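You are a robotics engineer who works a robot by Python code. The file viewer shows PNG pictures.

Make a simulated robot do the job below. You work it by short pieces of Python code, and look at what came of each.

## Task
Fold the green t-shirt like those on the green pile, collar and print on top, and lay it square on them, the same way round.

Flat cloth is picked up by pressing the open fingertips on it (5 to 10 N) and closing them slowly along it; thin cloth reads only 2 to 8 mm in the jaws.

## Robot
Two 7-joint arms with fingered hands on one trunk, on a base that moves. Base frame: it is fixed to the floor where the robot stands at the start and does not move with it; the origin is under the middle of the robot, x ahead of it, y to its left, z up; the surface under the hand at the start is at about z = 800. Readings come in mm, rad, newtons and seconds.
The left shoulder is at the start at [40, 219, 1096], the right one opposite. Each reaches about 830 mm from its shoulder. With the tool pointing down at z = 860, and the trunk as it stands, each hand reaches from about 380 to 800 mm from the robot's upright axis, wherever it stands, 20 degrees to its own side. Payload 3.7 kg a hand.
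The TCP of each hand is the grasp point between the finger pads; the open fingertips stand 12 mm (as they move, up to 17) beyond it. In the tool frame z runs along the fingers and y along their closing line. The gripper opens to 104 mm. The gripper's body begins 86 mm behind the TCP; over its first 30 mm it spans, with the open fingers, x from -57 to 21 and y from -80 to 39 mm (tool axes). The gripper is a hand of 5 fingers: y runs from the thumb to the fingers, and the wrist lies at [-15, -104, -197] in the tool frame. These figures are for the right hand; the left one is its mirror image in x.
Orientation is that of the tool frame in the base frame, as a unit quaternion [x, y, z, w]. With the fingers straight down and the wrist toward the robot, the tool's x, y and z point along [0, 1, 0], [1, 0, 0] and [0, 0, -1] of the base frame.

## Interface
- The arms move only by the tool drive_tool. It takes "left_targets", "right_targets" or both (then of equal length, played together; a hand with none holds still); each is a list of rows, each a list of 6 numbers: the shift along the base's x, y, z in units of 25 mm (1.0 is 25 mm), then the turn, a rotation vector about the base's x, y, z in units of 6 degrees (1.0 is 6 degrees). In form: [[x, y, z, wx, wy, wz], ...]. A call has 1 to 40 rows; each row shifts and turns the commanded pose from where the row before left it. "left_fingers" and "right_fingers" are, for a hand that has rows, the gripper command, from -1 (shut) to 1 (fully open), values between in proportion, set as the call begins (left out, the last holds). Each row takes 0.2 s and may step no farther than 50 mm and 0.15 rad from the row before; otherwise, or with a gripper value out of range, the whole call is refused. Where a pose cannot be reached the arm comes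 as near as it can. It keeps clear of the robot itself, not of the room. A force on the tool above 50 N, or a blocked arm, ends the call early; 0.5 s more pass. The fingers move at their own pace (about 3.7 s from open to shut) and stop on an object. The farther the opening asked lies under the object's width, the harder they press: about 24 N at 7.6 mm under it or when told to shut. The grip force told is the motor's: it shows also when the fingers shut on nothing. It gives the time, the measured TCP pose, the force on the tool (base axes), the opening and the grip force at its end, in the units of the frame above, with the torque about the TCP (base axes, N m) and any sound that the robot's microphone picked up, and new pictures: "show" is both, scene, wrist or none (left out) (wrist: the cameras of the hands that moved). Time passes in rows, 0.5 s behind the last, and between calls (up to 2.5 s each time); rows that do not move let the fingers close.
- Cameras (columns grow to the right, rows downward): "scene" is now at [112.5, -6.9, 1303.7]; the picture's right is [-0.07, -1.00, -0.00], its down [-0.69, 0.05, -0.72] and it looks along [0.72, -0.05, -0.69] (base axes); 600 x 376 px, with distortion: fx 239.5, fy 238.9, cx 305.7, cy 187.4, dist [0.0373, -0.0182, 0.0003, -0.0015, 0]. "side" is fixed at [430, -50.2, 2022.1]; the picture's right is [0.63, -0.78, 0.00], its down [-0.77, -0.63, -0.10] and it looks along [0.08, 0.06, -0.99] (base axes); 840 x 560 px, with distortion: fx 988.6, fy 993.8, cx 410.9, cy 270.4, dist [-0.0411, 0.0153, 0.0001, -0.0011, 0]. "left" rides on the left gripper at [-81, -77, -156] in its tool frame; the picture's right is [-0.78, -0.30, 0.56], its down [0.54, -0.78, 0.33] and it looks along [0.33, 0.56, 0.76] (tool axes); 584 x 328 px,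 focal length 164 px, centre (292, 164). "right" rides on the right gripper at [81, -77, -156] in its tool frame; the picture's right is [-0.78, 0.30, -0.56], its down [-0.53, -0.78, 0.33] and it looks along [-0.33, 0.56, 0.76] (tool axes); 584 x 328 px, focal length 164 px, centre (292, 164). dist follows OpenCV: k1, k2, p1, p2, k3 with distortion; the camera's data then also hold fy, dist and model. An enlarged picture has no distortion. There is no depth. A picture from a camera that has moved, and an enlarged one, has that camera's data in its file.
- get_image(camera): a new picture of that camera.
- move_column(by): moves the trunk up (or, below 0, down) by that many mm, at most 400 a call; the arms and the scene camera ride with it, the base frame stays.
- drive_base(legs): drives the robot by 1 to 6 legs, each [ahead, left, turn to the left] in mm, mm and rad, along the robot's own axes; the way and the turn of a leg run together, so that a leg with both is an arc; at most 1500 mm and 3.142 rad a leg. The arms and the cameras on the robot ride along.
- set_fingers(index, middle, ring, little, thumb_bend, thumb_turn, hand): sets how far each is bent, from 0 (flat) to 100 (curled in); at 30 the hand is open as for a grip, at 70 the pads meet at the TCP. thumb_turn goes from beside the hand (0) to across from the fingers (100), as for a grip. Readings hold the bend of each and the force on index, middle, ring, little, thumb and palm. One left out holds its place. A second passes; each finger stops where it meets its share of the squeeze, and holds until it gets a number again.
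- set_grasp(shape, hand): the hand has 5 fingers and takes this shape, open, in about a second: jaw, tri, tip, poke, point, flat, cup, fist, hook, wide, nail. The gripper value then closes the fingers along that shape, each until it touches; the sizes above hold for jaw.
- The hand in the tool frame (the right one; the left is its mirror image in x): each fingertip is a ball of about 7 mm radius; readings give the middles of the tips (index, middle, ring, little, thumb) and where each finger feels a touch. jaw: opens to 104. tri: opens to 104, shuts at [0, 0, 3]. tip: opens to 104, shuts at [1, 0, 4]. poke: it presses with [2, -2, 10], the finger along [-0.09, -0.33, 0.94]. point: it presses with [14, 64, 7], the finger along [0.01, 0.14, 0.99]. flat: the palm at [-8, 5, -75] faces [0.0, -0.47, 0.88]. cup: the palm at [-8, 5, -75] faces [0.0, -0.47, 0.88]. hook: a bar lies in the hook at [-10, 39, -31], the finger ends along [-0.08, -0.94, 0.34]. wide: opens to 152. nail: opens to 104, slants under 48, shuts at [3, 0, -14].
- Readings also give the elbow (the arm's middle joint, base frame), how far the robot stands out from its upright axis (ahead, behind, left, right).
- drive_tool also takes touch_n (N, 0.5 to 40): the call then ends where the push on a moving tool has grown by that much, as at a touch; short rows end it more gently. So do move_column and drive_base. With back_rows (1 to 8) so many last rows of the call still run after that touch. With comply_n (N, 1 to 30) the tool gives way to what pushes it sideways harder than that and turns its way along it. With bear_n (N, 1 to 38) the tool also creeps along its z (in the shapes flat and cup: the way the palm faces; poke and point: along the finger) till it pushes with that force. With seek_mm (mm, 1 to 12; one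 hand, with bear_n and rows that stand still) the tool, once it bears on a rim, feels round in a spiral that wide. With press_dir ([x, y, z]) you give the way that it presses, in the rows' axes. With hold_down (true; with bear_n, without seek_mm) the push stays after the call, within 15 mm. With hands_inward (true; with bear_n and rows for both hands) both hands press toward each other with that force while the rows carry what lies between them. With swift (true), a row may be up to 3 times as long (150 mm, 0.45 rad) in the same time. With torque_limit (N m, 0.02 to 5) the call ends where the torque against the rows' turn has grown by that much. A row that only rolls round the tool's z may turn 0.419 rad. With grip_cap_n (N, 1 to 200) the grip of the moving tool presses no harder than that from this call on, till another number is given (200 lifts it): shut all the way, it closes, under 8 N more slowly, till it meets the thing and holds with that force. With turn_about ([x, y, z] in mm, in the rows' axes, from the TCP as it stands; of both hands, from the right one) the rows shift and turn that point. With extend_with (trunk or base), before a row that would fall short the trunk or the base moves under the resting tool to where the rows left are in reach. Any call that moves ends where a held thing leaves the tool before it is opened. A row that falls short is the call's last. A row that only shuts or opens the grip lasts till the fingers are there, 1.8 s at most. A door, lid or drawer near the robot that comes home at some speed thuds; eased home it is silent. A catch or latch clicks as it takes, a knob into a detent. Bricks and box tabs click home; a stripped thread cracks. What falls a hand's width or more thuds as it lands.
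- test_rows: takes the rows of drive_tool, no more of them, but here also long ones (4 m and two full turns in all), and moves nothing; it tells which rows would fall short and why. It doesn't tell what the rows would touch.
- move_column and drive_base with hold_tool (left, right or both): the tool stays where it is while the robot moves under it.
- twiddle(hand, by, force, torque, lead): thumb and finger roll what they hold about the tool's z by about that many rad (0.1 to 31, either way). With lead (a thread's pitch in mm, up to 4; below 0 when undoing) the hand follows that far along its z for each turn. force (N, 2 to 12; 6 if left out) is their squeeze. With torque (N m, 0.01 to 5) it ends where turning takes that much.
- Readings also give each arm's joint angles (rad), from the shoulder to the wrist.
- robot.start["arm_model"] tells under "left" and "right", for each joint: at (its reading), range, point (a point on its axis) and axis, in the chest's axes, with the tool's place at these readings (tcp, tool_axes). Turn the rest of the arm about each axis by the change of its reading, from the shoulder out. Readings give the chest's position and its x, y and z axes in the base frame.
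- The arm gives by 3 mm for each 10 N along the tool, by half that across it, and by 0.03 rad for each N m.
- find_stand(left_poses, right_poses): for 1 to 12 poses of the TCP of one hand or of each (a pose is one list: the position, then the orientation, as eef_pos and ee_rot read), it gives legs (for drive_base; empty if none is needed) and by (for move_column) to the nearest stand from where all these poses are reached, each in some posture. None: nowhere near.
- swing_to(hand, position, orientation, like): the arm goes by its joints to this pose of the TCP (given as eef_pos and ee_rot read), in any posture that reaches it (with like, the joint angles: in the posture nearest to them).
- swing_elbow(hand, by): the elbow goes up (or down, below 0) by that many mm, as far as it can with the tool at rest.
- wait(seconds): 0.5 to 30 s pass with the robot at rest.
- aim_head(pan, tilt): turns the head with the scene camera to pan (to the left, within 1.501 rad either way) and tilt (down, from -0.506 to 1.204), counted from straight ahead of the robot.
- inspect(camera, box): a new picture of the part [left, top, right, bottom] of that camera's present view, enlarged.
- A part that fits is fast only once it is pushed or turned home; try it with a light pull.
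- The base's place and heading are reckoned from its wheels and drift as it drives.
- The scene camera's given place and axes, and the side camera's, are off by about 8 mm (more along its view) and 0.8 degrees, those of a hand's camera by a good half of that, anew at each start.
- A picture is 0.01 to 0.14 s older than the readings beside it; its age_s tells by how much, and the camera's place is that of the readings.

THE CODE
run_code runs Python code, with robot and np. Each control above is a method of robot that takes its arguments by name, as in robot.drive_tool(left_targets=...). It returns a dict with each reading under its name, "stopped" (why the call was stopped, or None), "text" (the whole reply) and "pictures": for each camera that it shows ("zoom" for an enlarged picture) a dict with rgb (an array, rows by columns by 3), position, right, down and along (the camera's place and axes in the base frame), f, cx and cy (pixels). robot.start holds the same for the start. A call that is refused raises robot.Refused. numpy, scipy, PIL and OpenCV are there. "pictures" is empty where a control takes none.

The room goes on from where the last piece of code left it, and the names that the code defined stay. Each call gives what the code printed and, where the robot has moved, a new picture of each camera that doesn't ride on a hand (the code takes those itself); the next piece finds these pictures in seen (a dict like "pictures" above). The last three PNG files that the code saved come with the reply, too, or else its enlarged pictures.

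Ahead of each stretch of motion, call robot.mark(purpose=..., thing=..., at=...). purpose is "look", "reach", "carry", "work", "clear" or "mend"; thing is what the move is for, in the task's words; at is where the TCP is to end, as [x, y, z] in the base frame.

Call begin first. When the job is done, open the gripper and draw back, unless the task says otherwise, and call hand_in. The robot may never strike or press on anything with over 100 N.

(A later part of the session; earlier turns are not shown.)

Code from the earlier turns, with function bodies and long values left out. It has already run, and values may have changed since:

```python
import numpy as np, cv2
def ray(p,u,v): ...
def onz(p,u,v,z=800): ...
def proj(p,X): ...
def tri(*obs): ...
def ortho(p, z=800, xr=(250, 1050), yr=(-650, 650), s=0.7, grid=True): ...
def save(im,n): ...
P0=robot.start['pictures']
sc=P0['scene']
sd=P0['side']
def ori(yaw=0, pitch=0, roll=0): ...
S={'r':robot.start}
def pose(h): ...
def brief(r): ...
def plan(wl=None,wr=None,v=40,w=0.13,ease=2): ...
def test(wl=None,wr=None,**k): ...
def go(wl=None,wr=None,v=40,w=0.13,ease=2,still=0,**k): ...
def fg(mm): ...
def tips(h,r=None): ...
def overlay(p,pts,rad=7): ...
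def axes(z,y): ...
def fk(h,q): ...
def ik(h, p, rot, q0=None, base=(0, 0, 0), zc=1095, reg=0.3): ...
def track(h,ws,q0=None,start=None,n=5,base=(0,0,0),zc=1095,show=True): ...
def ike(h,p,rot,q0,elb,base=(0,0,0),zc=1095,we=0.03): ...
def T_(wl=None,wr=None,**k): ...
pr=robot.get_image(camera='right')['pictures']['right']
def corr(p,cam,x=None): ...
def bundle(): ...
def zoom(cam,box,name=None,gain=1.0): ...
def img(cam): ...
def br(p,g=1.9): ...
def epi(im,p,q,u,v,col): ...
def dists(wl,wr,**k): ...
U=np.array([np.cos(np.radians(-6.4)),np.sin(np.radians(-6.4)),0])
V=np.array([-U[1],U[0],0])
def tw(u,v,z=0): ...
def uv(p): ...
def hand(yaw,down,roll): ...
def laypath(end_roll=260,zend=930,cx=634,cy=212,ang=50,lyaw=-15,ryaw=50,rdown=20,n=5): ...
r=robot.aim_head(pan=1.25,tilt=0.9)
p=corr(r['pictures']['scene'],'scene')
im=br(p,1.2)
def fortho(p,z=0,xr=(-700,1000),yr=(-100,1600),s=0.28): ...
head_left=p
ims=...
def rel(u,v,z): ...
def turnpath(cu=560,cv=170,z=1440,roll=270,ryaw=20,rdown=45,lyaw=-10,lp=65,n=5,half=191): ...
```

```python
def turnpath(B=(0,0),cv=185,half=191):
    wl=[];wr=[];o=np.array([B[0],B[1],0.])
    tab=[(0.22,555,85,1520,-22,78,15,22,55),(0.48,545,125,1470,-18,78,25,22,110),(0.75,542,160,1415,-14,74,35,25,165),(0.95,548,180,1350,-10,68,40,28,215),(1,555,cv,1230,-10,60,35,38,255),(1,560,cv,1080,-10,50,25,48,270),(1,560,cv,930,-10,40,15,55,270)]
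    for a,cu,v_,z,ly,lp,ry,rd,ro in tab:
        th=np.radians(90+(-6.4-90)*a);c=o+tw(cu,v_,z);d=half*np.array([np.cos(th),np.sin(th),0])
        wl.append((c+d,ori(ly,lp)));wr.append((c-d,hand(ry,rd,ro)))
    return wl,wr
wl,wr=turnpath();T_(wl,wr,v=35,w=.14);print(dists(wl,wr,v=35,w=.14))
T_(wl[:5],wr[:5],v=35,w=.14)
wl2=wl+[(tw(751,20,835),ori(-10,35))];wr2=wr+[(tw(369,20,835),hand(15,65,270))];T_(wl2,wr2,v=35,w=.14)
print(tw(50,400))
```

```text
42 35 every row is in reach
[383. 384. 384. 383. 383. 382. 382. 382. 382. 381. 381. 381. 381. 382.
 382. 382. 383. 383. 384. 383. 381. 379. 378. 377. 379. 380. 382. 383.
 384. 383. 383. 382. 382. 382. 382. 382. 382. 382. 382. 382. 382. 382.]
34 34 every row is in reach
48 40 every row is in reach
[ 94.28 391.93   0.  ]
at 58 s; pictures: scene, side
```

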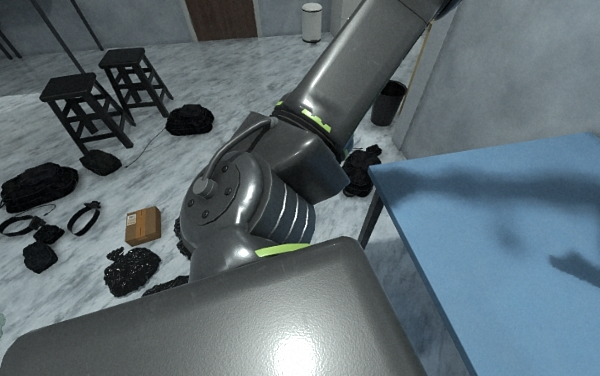

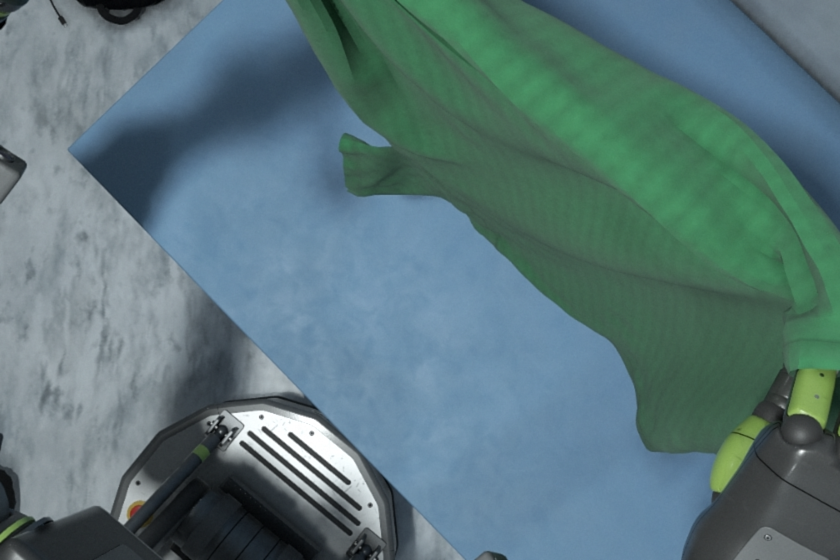

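```python
robot.mark(purpose='carry',thing='green t-shirt, to the left end of the table',at=[668,583,1550])
r=robot.aim_head(pan=0.0,tilt=0.85)
r=brief(robot.drive_base(legs=[[92,392,0]]));print(r['robot x, y, heading'])
```

```text
t 63.2 stopped: None
  left [667.4, 593.9, 1550.1] F [-1.2, -0.4, -0.2] gap 0.0 grip 23.8 ff [0.0, 0.1, 0.1, 0.1, 0.0, 0.1]
  right [667.2, 211.1, 1549.5] F [1.9, 1.0, -1.3] gap 0.0 grip 24.0 ff [0.0, 0.0, 0.0, 0.0, 0.1, 0.0]
   
[93.5, 402.7, -0.001]
at 63 s; pictures: scene, side
```

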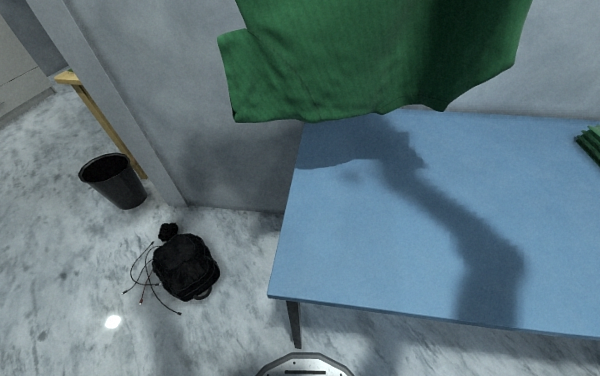

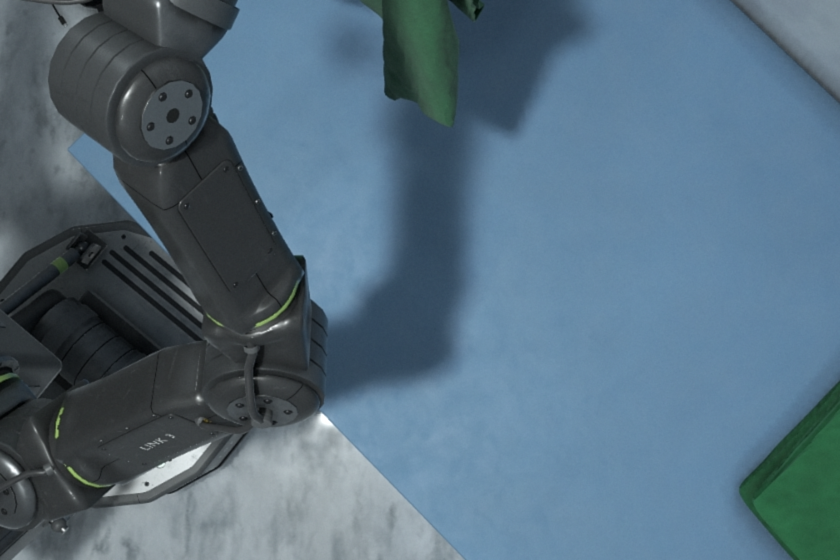

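```python
Bp=r['robot x, y, heading'][:2]
wl,wr=turnpath(B=Bp,cv=180)
print([uv(w[0]).round() for w in wl[-3:]],[uv(w[0]).round() for w in wr[-3:]])
t=T_(wl[:5],wr[:5],v=35,w=.14)
if 'every row' in t['text']:
    robot.mark(purpose='work',thing='green t-shirt, hang it over the table end',at=wl[-1][0].tolist())
    r=go(wl[:5],wr[:5],v=35,w=.14)
    print(r['left_joint angles'],r['right_joint angles'],r['right_elbow'])
    save(np.vstack([br(img('left'),1.4),br(img('right'),1.4)]),'a.png')
```

```text
[array([ 794.,  591., 1230.]), array([ 799.,  591., 1080.]), array([799., 591., 930.])] [array([ 412.,  591., 1230.]), array([ 417.,  591., 1080.]), array([417., 591., 930.])]
34 34 every row is in reach
t 73.5 stopped: None
  left [854.8, 497.0, 1230.1] F [-1.6, 0.3, -0.8] gap 0.0 grip 23.6 ff [0.0, 0.1, 0.0, 0.0, 0.1, 0.1]
  right [474.7, 541.0, 1229.7] F [2.5, 0.3, -1.2] gap 0.0 grip 23.8 ff [0.0, 0.0, 0.0, 0.0, 0.1, 0.0]
   left joints allow a turn about the tool's z of: [0.524, -1.396] | right joints allow a turn about the tool's z of: [0.873, -6.283]
[1.442, 0.258, -0.744, 1.192, 0.195, -0.721, 0.661] [2.32, 0.291, -1.515, 1.583, -0.798, 0.894, 1.792] [358.0, 111.0, 1306.2]
at 74 s; pictures: scene, side, a.png
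```

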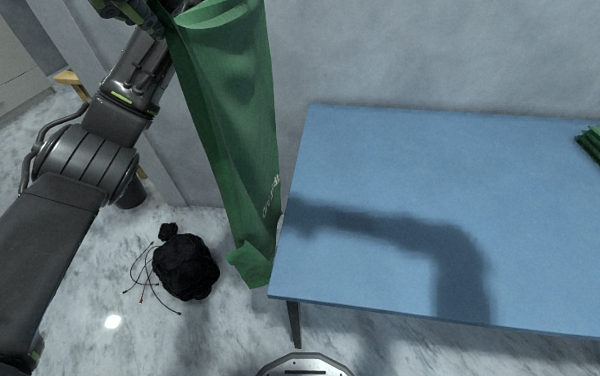

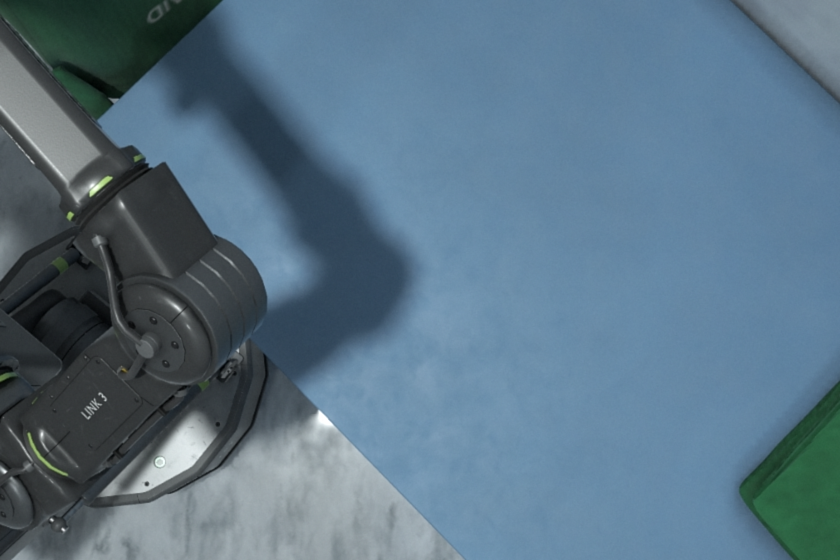

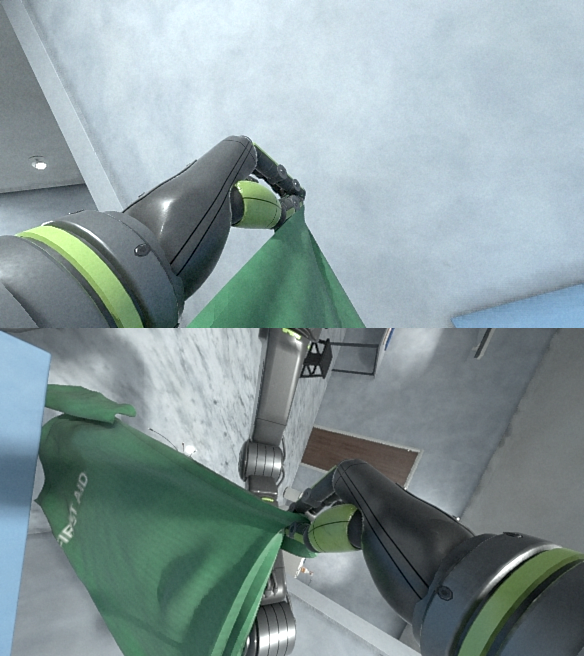

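```python
A=zoom('scene',[190,150,330,310],'a.png',1.8)
B=zoom('right',[0,20,200,240],'b.png',1.7)
C=zoom('scene',[110,0,300,130],'c.png',1.7)
```

```text
at 76 s; pictures: a.png, b.png, c.png
```

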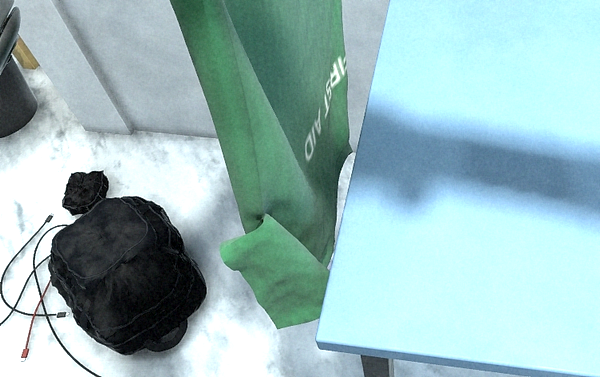

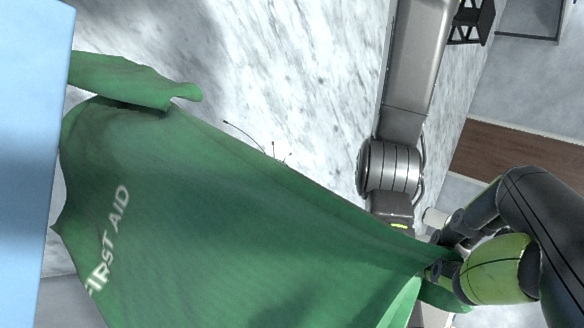

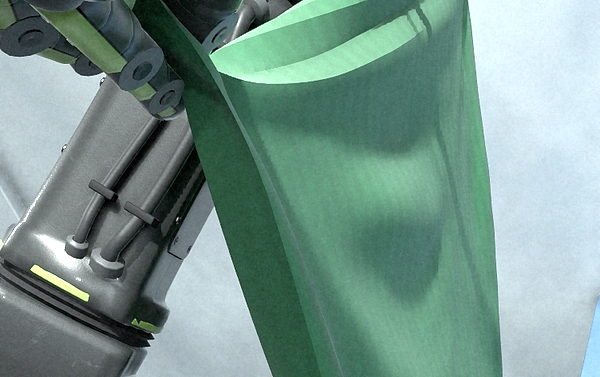

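```python
wl=[(tw(803,580,1090),ori(-10,50)),(tw(805,560,950),ori(-10,40))];wr=[(tw(414,580,1090),hand(25,48,270)),(tw(413,560,950),hand(15,55,270))]
t=T_(wl,wr,v=35)
if 'every row' in t['text']:
    robot.mark(purpose='work',thing='green t-shirt, draw it flat onto the table',at=tw(805,-250,830).tolist())
    r=go(wl,wr,v=35)
    print(r['left_joint angles'],r['right_joint angles'],r['right_elbow'])
    d=-330*V
    r=brief(robot.drive_base(legs=[[float(d[0]),float(d[1]),0]]));print(r['robot x, y, heading'],uv(pose('left')[0]),uv(pose('right')[0]))
    save(np.vstack([br(img('left'),1.4),br(img('right'),1.4)]),'a.png')
```

```text
11 11 every row is in reach
t 78.6 stopped: None
  left [861.2, 466.4, 950.7] F [-1.4, 0.4, -0.4] gap 0.0 grip 24.0 ff [0.0, 0.0, 0.0, 0.1, 0.1, 0.0]
  right [472.9, 509.0, 950.8] F [1.8, 0.1, -0.9] gap 0.0 grip 24.2 ff [0.0, 0.0, 0.0, 0.1, 0.0, 0.1]
   left joints allow a turn about the tool's z of: [0.349, -0.349] | right joints allow a turn about the tool's z of: [0.524, -2.269]
[1.11, 0.209, -0.85, 1.114, 0.113, -0.675, 0.735] [2.581, -0.087, -2.431, 2.119, -0.726, -0.264, 2.416] [311.9, 224.1, 1354.0]
t 81.4 stopped: None
  left [825.0, 143.3, 950.5] F [-1.2, 0.5, -0.3] gap 0.0 grip 24.2 ff [0.1, 0.0, 0.1, 0.0, 0.0, 0.0]
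  right [436.1, 185.0, 950.5] F [1.5, 0.8, -0.6] gap 0.0 grip 24.1 ff [0.1, 0.0, 0.0, 0.0, 0.0, 0.1]
   
[60.1, 72.4, 0.005] [803.89 234.37 950.5 ] [412.76 232.46 950.5 ]
at 82 s; pictures: scene, side, a.png
```

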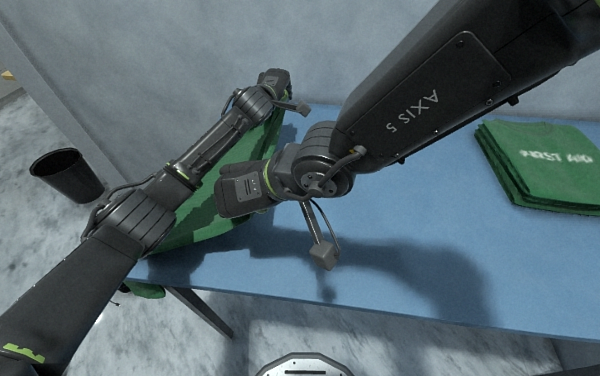

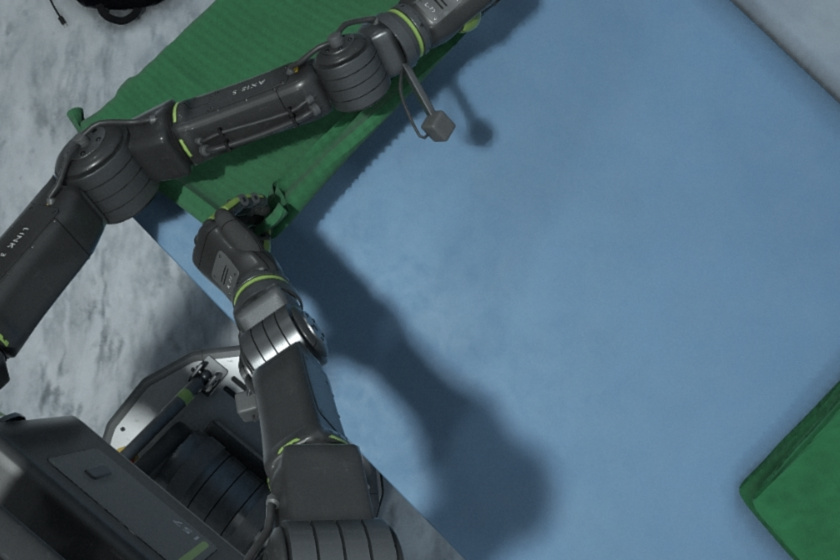

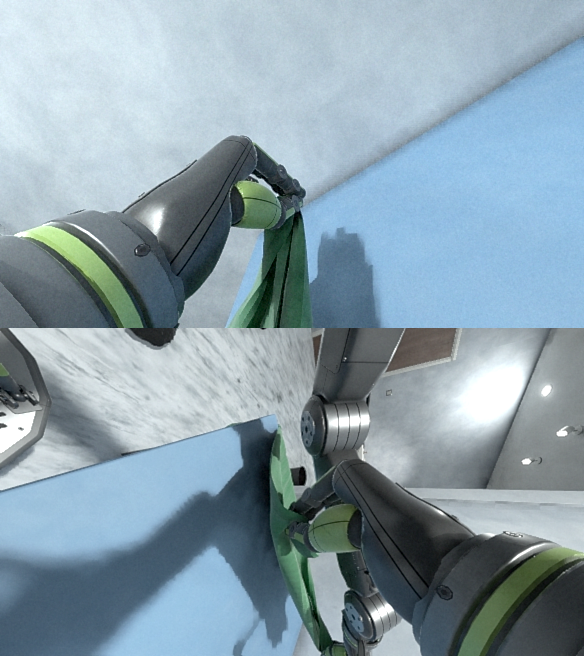

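```python
d=-320*V+10*U
r=brief(robot.drive_base(legs=[[float(d[0]),float(d[1]),0]]));print(r['robot x, y, heading'],uv(pose('left')[0]),uv(pose('right')[0]))
save(np.vstack([br(img('left'),1.4),br(img('right'),1.4)]),'a.png')
def tortho(p,z=803,ur=(200,1100),vr=(-700,600),s=0.75,grid=True):
    W=int((vr[1]-vr[0])*s);H=int((ur[1]-ur[0])*s)
    a,b=np.meshgrid(np.arange(W),np.arange(H))
    X=np.outer(ur[1]-b.ravel()/s,U)+np.outer(vr[1]-a.ravel()/s,V)+[0,0,z]
    q=proj(p,X).astype(np.float32)
    im=cv2.remap(np.ascontiguousarray(br(p,1.3)),q[:,0].reshape(H,W),q[:,1].reshape(H,W),cv2.INTER_CUBIC)
    im[(((X-p['position'])@p['along'])<30).reshape(H,W)]=0
    if grid:
        st=100 if s<1.6 else 50
        g=im.copy()
        for x in range(int(np.ceil(ur[0]/st))*st,ur[1],st):
            v=int(round((ur[1]-x)*s));cv2.line(g,(0,v),(W,v),(255,255,0),1)
        for y in range(int(np.ceil(vr[0]/st))*st,vr[1],st):
            u=int(round((vr[1]-y)*s));cv2.line(g,(u,0),(u,H),(255,255,0),1)
        im=cv2.addWeighted(im,0.75,g,0.25,0)
        for x in range(int(np.ceil(ur[0]/st))*st,ur[1],st): cv2.putText(im,str(x),(2,int((ur[1]-x)*s)-2),0,0.4,(255,0,0),1)
        for y in range(int(np.ceil(vr[0]/st))*st,vr[1],st): cv2.putText(im,str(y),(int((vr[1]-y)*s)+2,12),0,0.4,(255,0,0),1)
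    return im
save(tortho(img('side')),'b.png')
```

```text
t 87.6 stopped: None
  left [799.2, -180.2, 951.4] F [-1.3, 0.4, -0.3] gap 0.0 grip 23.8 ff [0.1, 0.0, 0.0, 0.0, 0.0, 0.1]
  right [410.9, -135.3, 950.4] F [1.6, 0.3, -0.5] gap 0.0 grip 24.0 ff [0.0, 0.1, 0.0, 0.1, 0.1, 0.1]
   
[30.8, -241.0, -0.002] [814.31 -89.99 951.4 ] [423.42 -88.65 950.4 ]
at 89 s; pictures: scene, side, a.png, b.png
```

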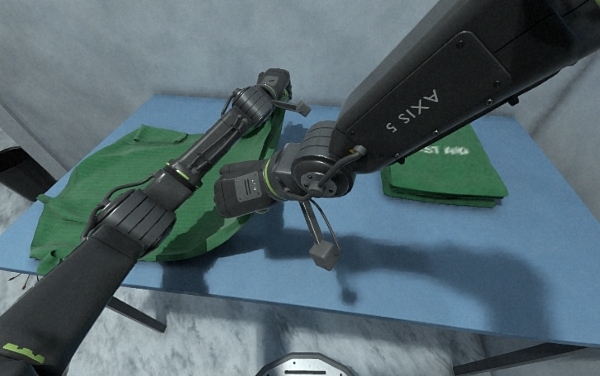

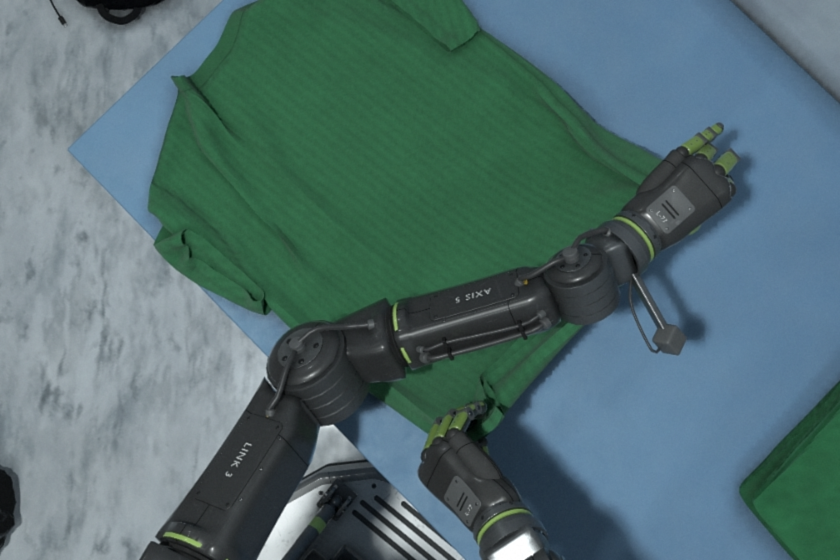

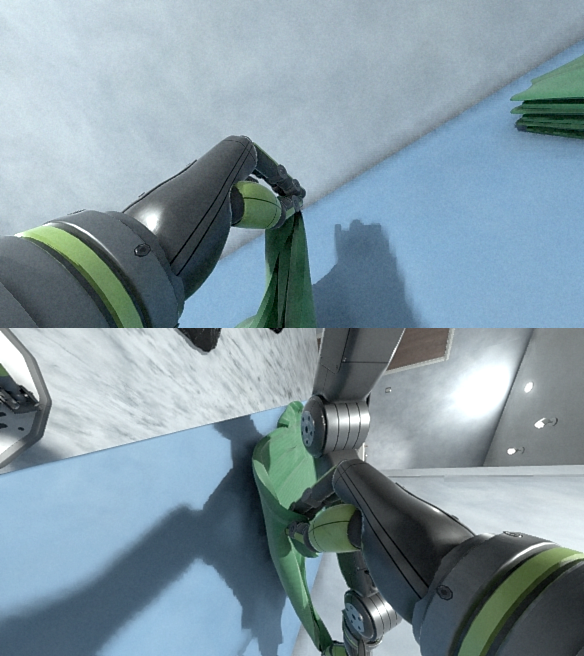

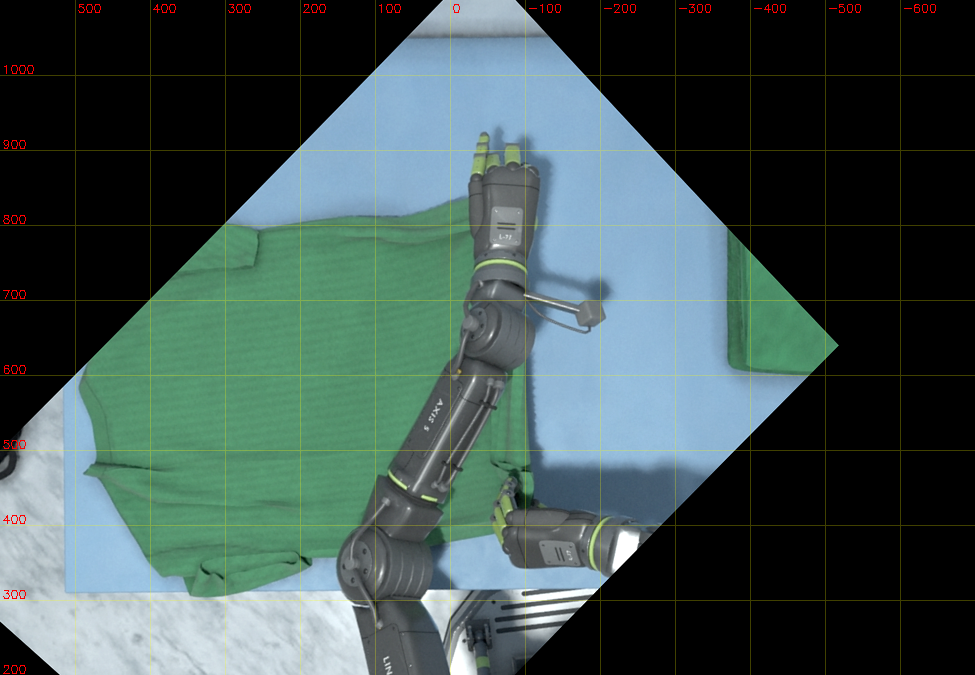

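```python
A=zoom('scene',[20,110,230,290],'a.png',1.7)
B=zoom('side',[130,60,330,330],'b.png',1.6)
save(tortho(img('scene'),ur=(250,1000),vr=(-300,550),s=1.0),'c.png')
```

```text
at 89 s; pictures: a.png, b.png, c.png
```

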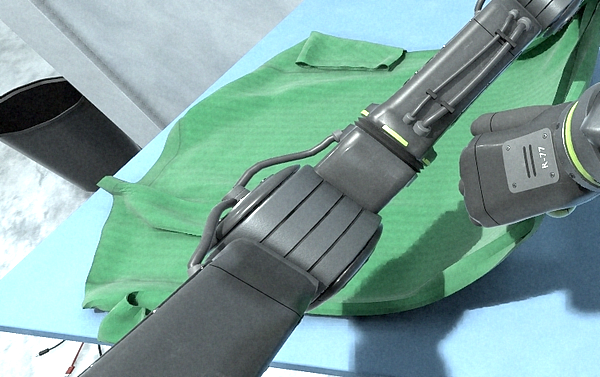

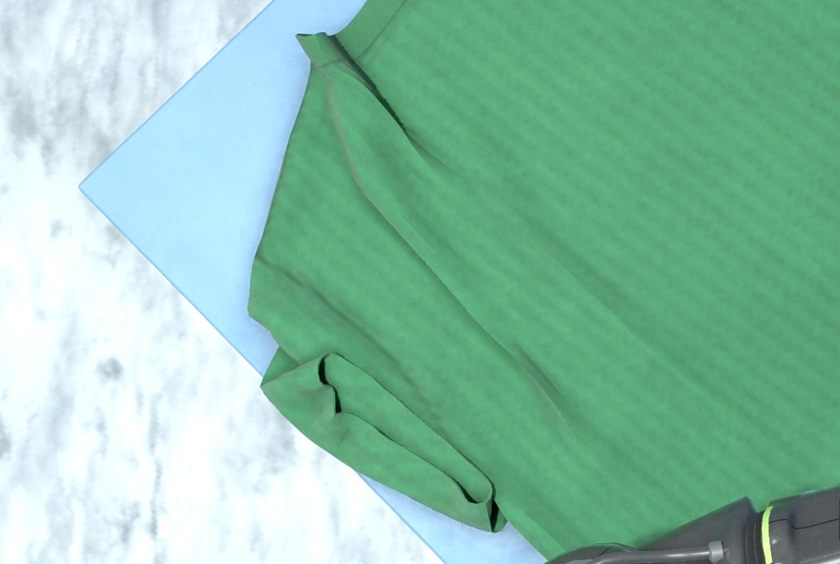

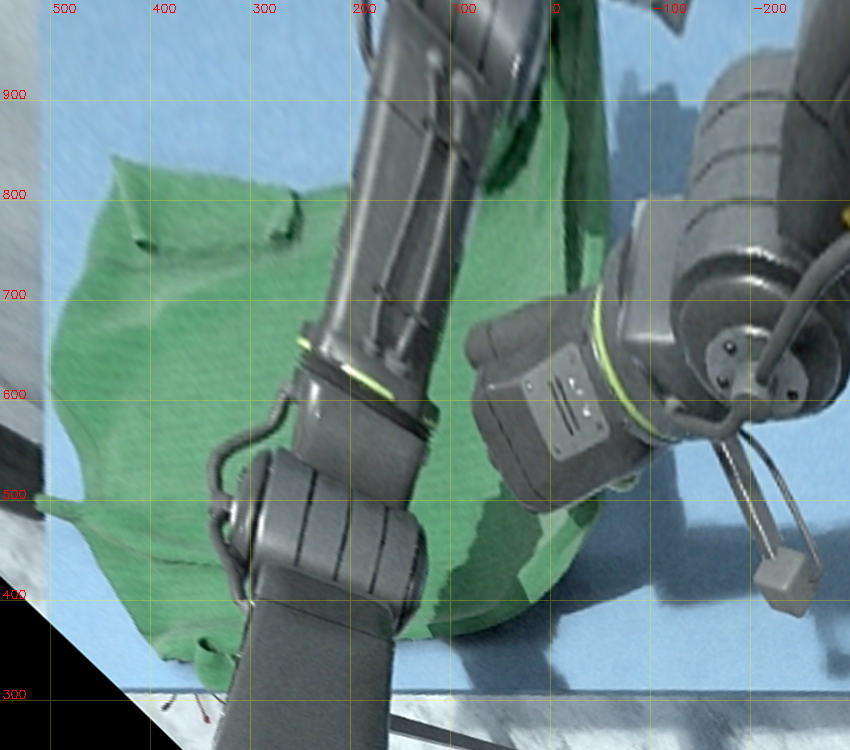

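```python
wl=[(tw(812,-185,890),ori(-12,38)),(tw(806,-245,836),ori(-15,35))];wr=[(tw(420,-185,890),hand(12,60,270)),(tw(412,-250,828),hand(8,68,270))]
t=T_(wl,wr,v=22)
if 'every row' in t['text']:
    r=go(wl,wr,v=22)
    save(np.vstack([br(img('left'),1.4),br(img('right'),1.4)]),'a.png')
    save(tortho(img('side'),ur=(250,1000),vr=(-450,550),s=1.0),'b.png')
    print(r['left_joint angles'],r['right_joint angles'],r['right_elbow'])
```

```text
12 12 every row is in reach
t 91.5 stopped: None
  left [773.6, -333.5, 836.1] F [-1.4, 0.1, 0.1] gap 0.0 grip 23.9 ff [0.0, 0.0, 0.0, 0.0, 0.0, 0.0]
  right [381.3, -294.9, 827.8] F [1.3, 0.7, -0.1] gap 0.0 grip 24.1 ff [0.1, 0.1, 0.0, 0.1, 0.0, 0.0]
   left joints allow a turn about the tool's z of: [0.349, -0.524] | right joints allow a turn about the tool's z of: [0.698, 0.0]
[1.155, -0.126, -1.22, 0.672, -0.089, -0.534, 1.192] [2.14, 0.499, -2.566, 2.318, 0.091, -0.225, 1.072] [316.2, -603.0, 1234.0]
at 93 s; pictures: scene, side, a.png, b.png
```

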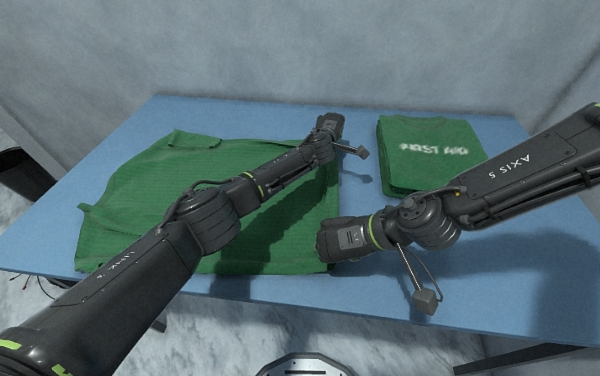

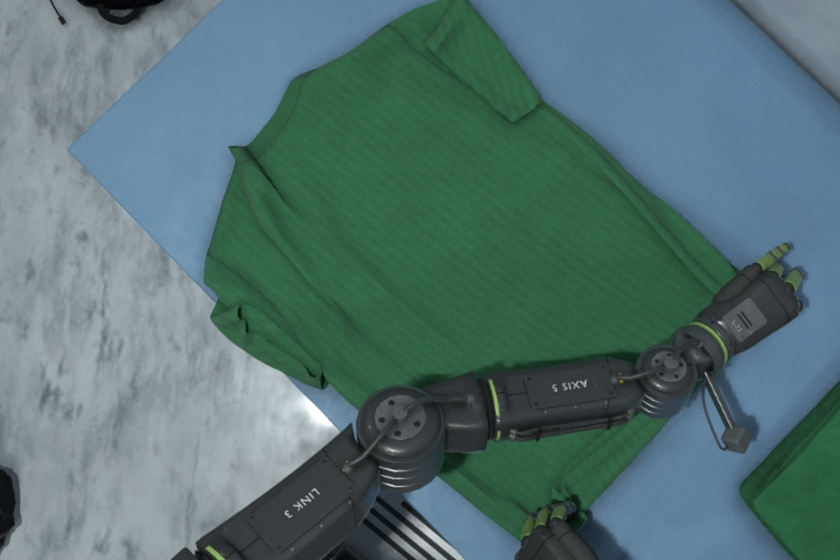

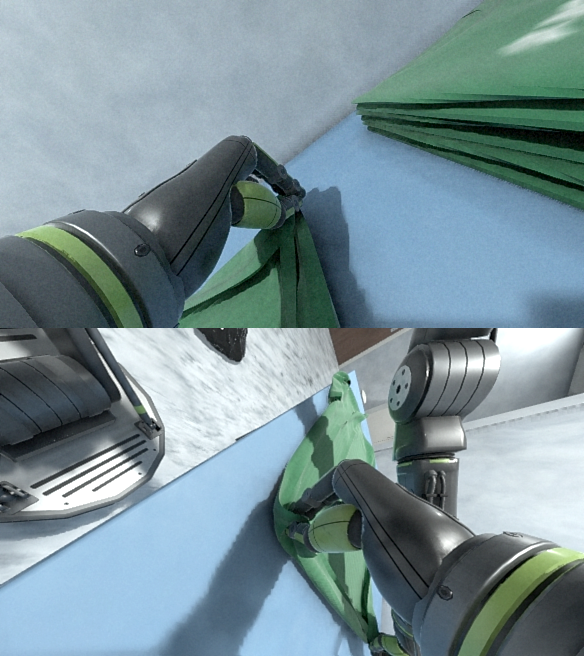

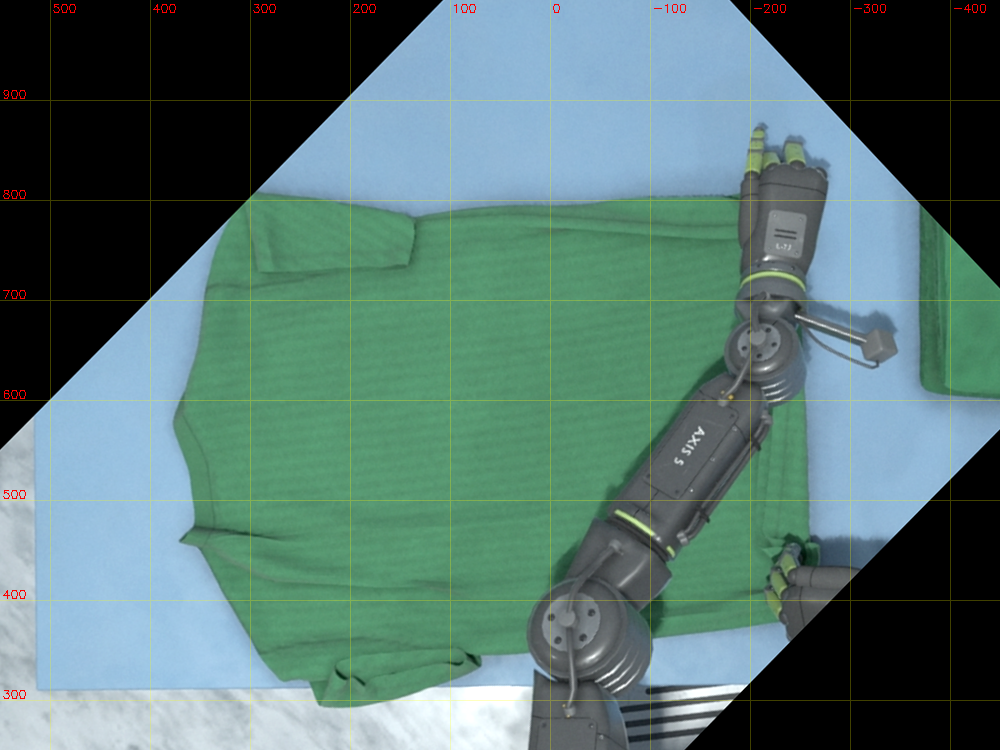

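```python
robot.mark(purpose='clear',thing='green t-shirt, hem corners',at=tw(520,120,1150).tolist())
r=robot.drive_tool(left_targets=[[0]*6]*5,right_targets=[[0]*6]*5,left_fingers=fg(40),right_fingers=fg(50));S['r']=r
print(r['left_finger_gap'],r['right_finger_gap'])
wl=[(tw(812,-262,850),ori(-15,33)),(tw(790,-265,930),ori(-15,30))];wr=[(tw(408,-280,842),hand(8,68,270)),(tw(420,-320,930),hand(0,75,275))]
r=go(wl,wr,v=18,ease=1)
save(np.vstack([br(img('left'),1.4),br(img('right'),1.4)]),'a.png')
```

```text
40.0 50.6
t 97.9 stopped: None
  left [755.2, -351.1, 929.5] F [-0.5, 0.4, 0.3] gap 40.0 grip 0.0 ff [0.1, 0.0, 0.0, 0.0, 0.0, 0.1]
  right [381.1, -365.3, 930.7] F [0.0, 0.3, -0.5] gap 50.6 grip 0.1 ff [0.0, 0.0, 0.1, 0.1, 0.0, 0.1]
   left joints allow a turn about the tool's z of: [0.349, -0.698] | right joints allow a turn about the tool's z of: [0.0, -3.491]
at 98 s; pictures: scene, side, a.png
```

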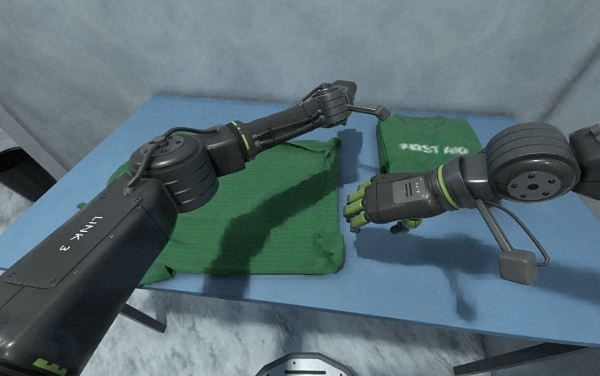

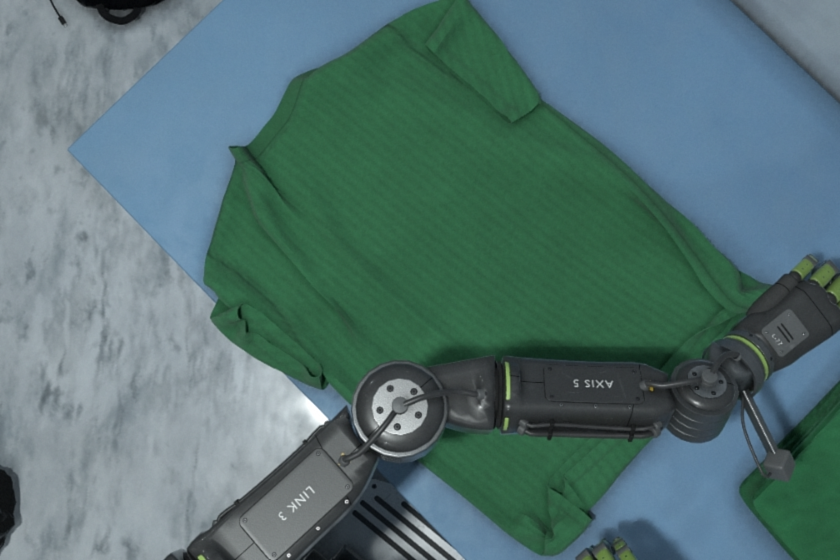

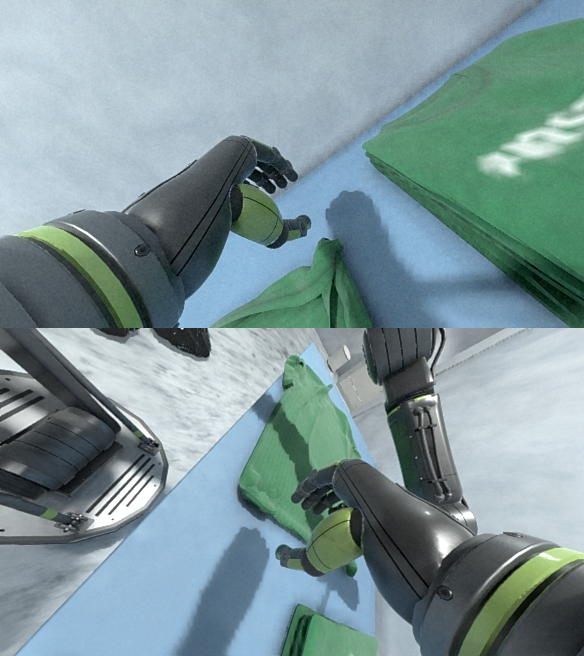

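```python
pileL2=zoom('left',[340,10,584,328]);pileS2=zoom('scene',[365,100,505,200]);pileD2=zoom('side',[720,370,840,560])
R_98=S['r']
Bp=np.array(S['r']['robot x, y, heading'][:2]+[0])
wl=[(Bp+[620,120,1050],ori(-10,20)),(Bp+[400,430,1100],ori(-10,10))];wr=[(Bp+[400,-220,1000],ori(45)),(Bp+[420,-330,1050],ori(5,5))]
t=T_(wl,wr,v=40)
if 'every row' in t['text']:
    r=go(wl,wr,v=40,left_fingers=fg(50),right_fingers=fg(50))
    print(r['left_joint angles'],r['right_joint angles'],r['right_elbow'])
    save(tortho(img('side'),ur=(250,950),vr=(-400,450),s=1.3),'a.png')
    save(tortho(img('scene'),ur=(250,950),vr=(-400,450),s=1.3),'b.png')
```

```text
19 19 every row is in reach
t 102.7 stopped: None
  left [430.9, 189.2, 1100.7] F [-0.1, 0.4, 0.0] gap 48.1 grip 0.0 ff [0.0, 0.1, 0.0, 0.1, 0.1, 0.0]
  right [451.5, -570.9, 1049.8] F [-0.2, 0.6, -0.3] gap 50.6 grip 0.1 ff [0.0, 0.0, 0.1, 0.0, 0.0, 0.0]
   left joints allow a turn about the tool's z of: [1.571, -1.222] | right joints allow a turn about the tool's z of: [2.618, -3.316]
[1.733, 1.623, -1.075, 1.916, 1.674, -1.379, 0.161] [2.506, 1.415, -2.046, 2.14, 1.492, -1.281, 0.653] [113.9, -769.9, 1143.0]
at 103 s; pictures: scene, side, a.png, b.png
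```

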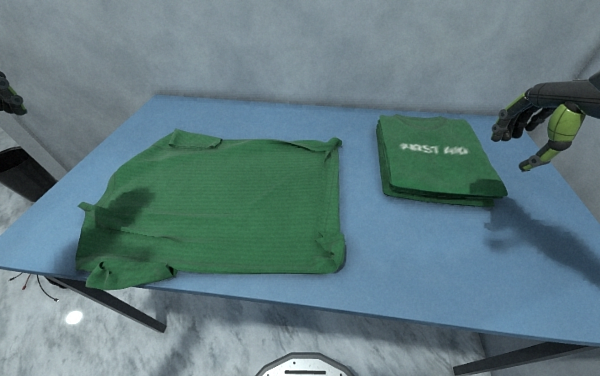

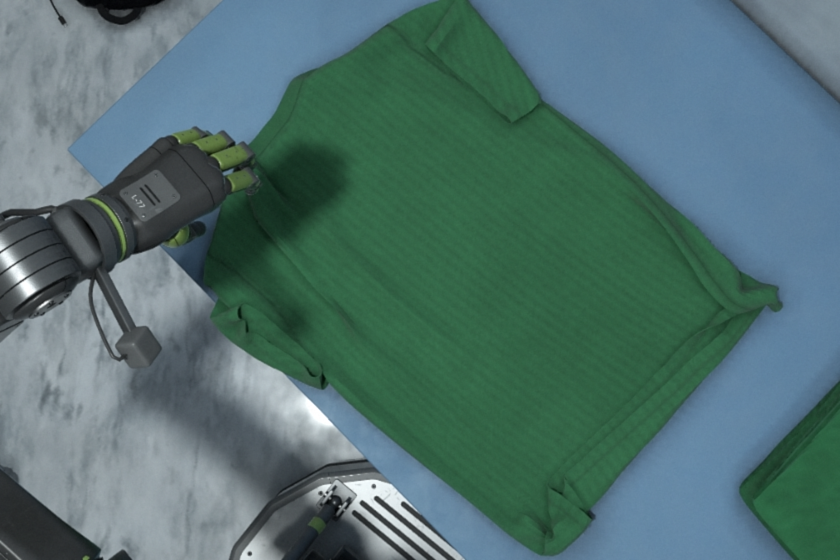

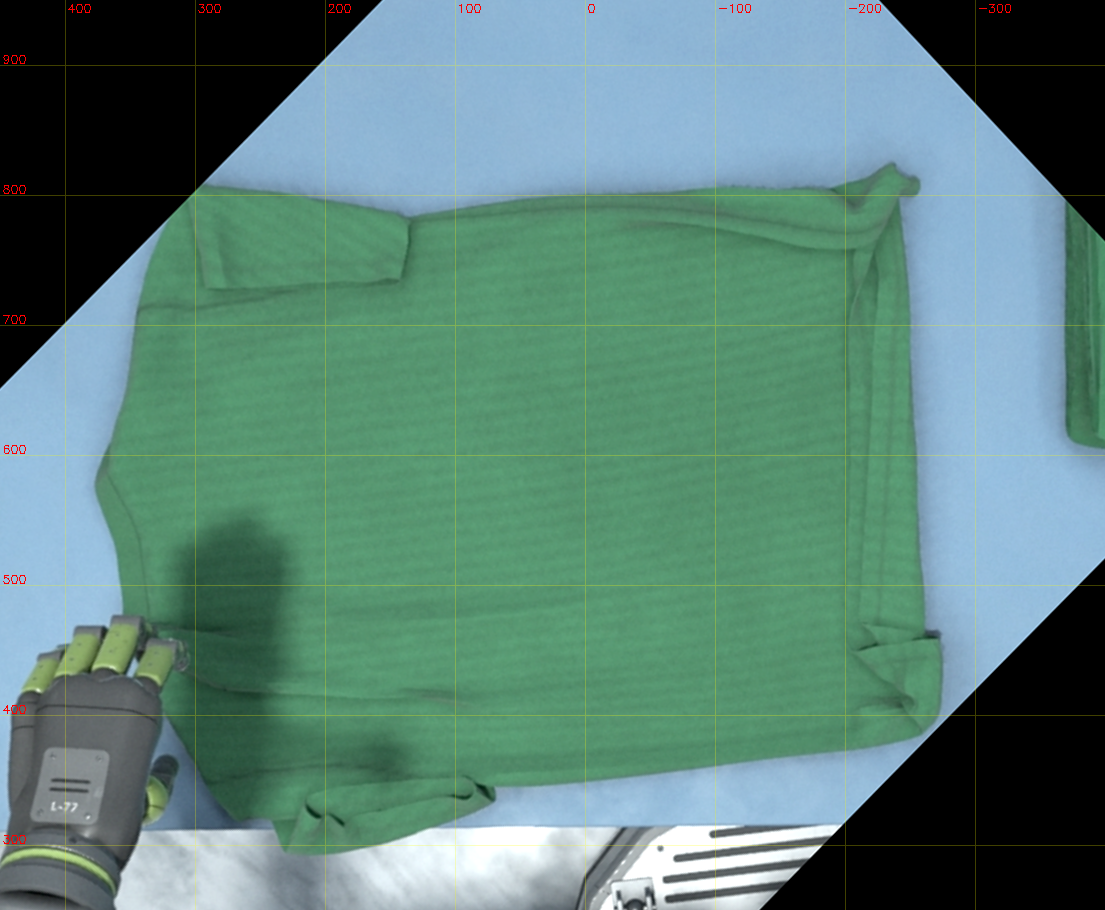

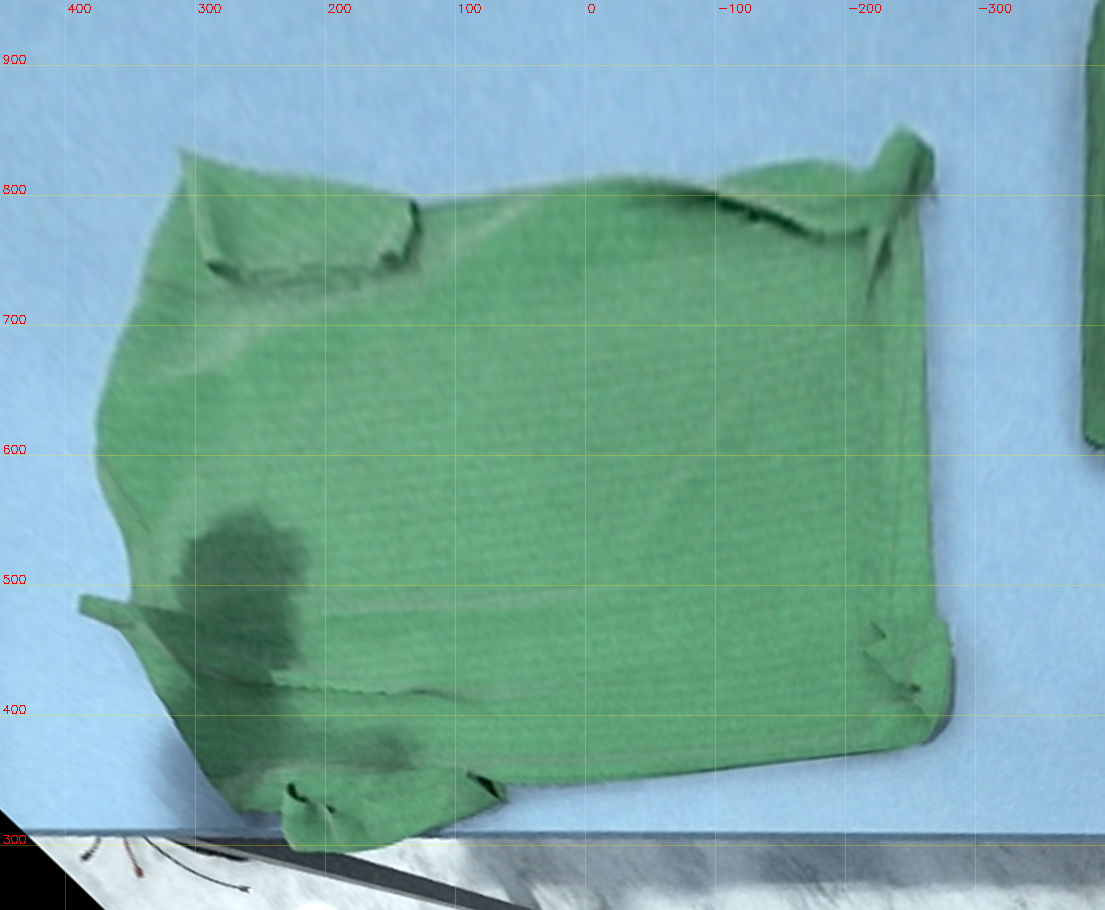

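```python
A=zoom('side',[480,420,680,560],'a.png',1.7)
B=zoom('side',[620,200,800,370],'b.png',1.7)
C=zoom('scene',[290,215,365,280],'c.png',1.8)
```

```text
at 103 s; pictures: a.png, b.png, c.png
```

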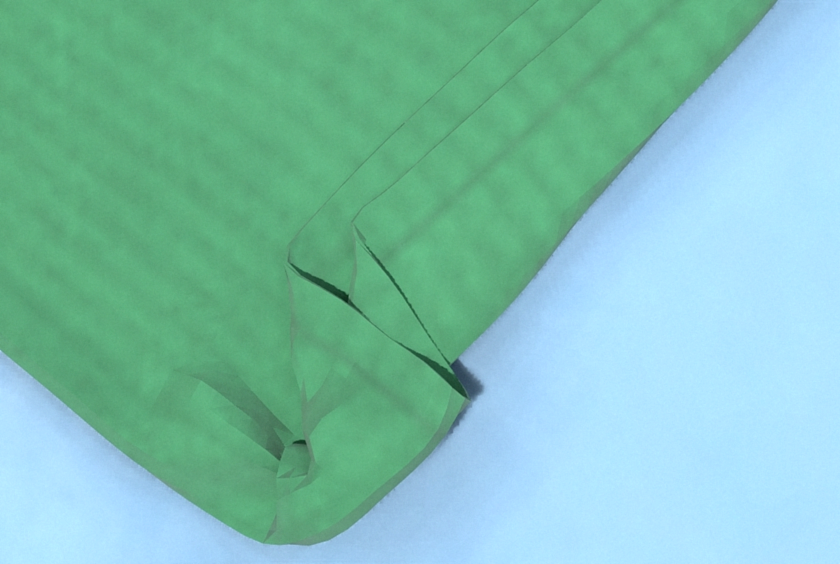

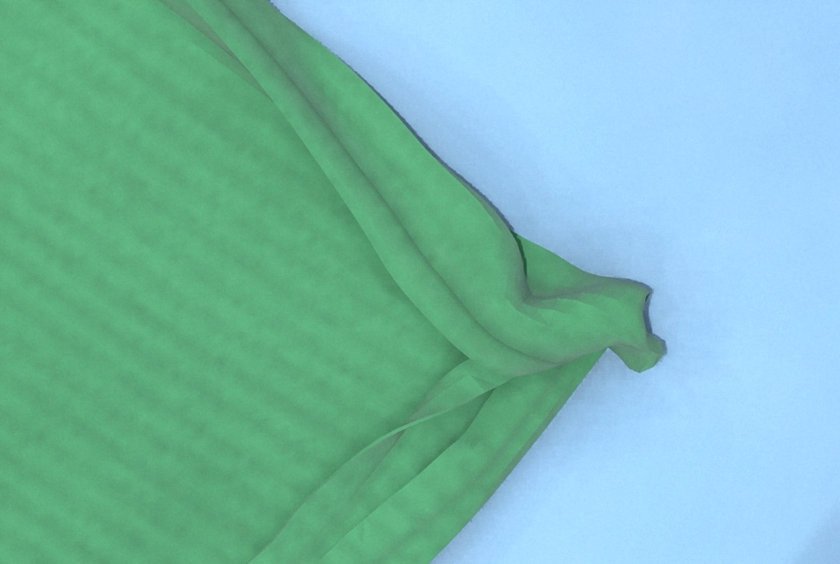

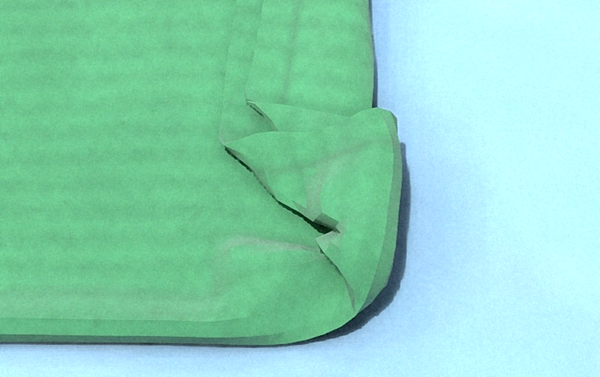

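```python
A=zoom('scene',[65,185,205,298],'a.png',1.8)
B=zoom('scene',[270,125,355,180],'b.png',1.8)
save(br(img('left'),1.5),'c.png')
```

```text
at 103 s; pictures: a.png, b.png, c.png
```

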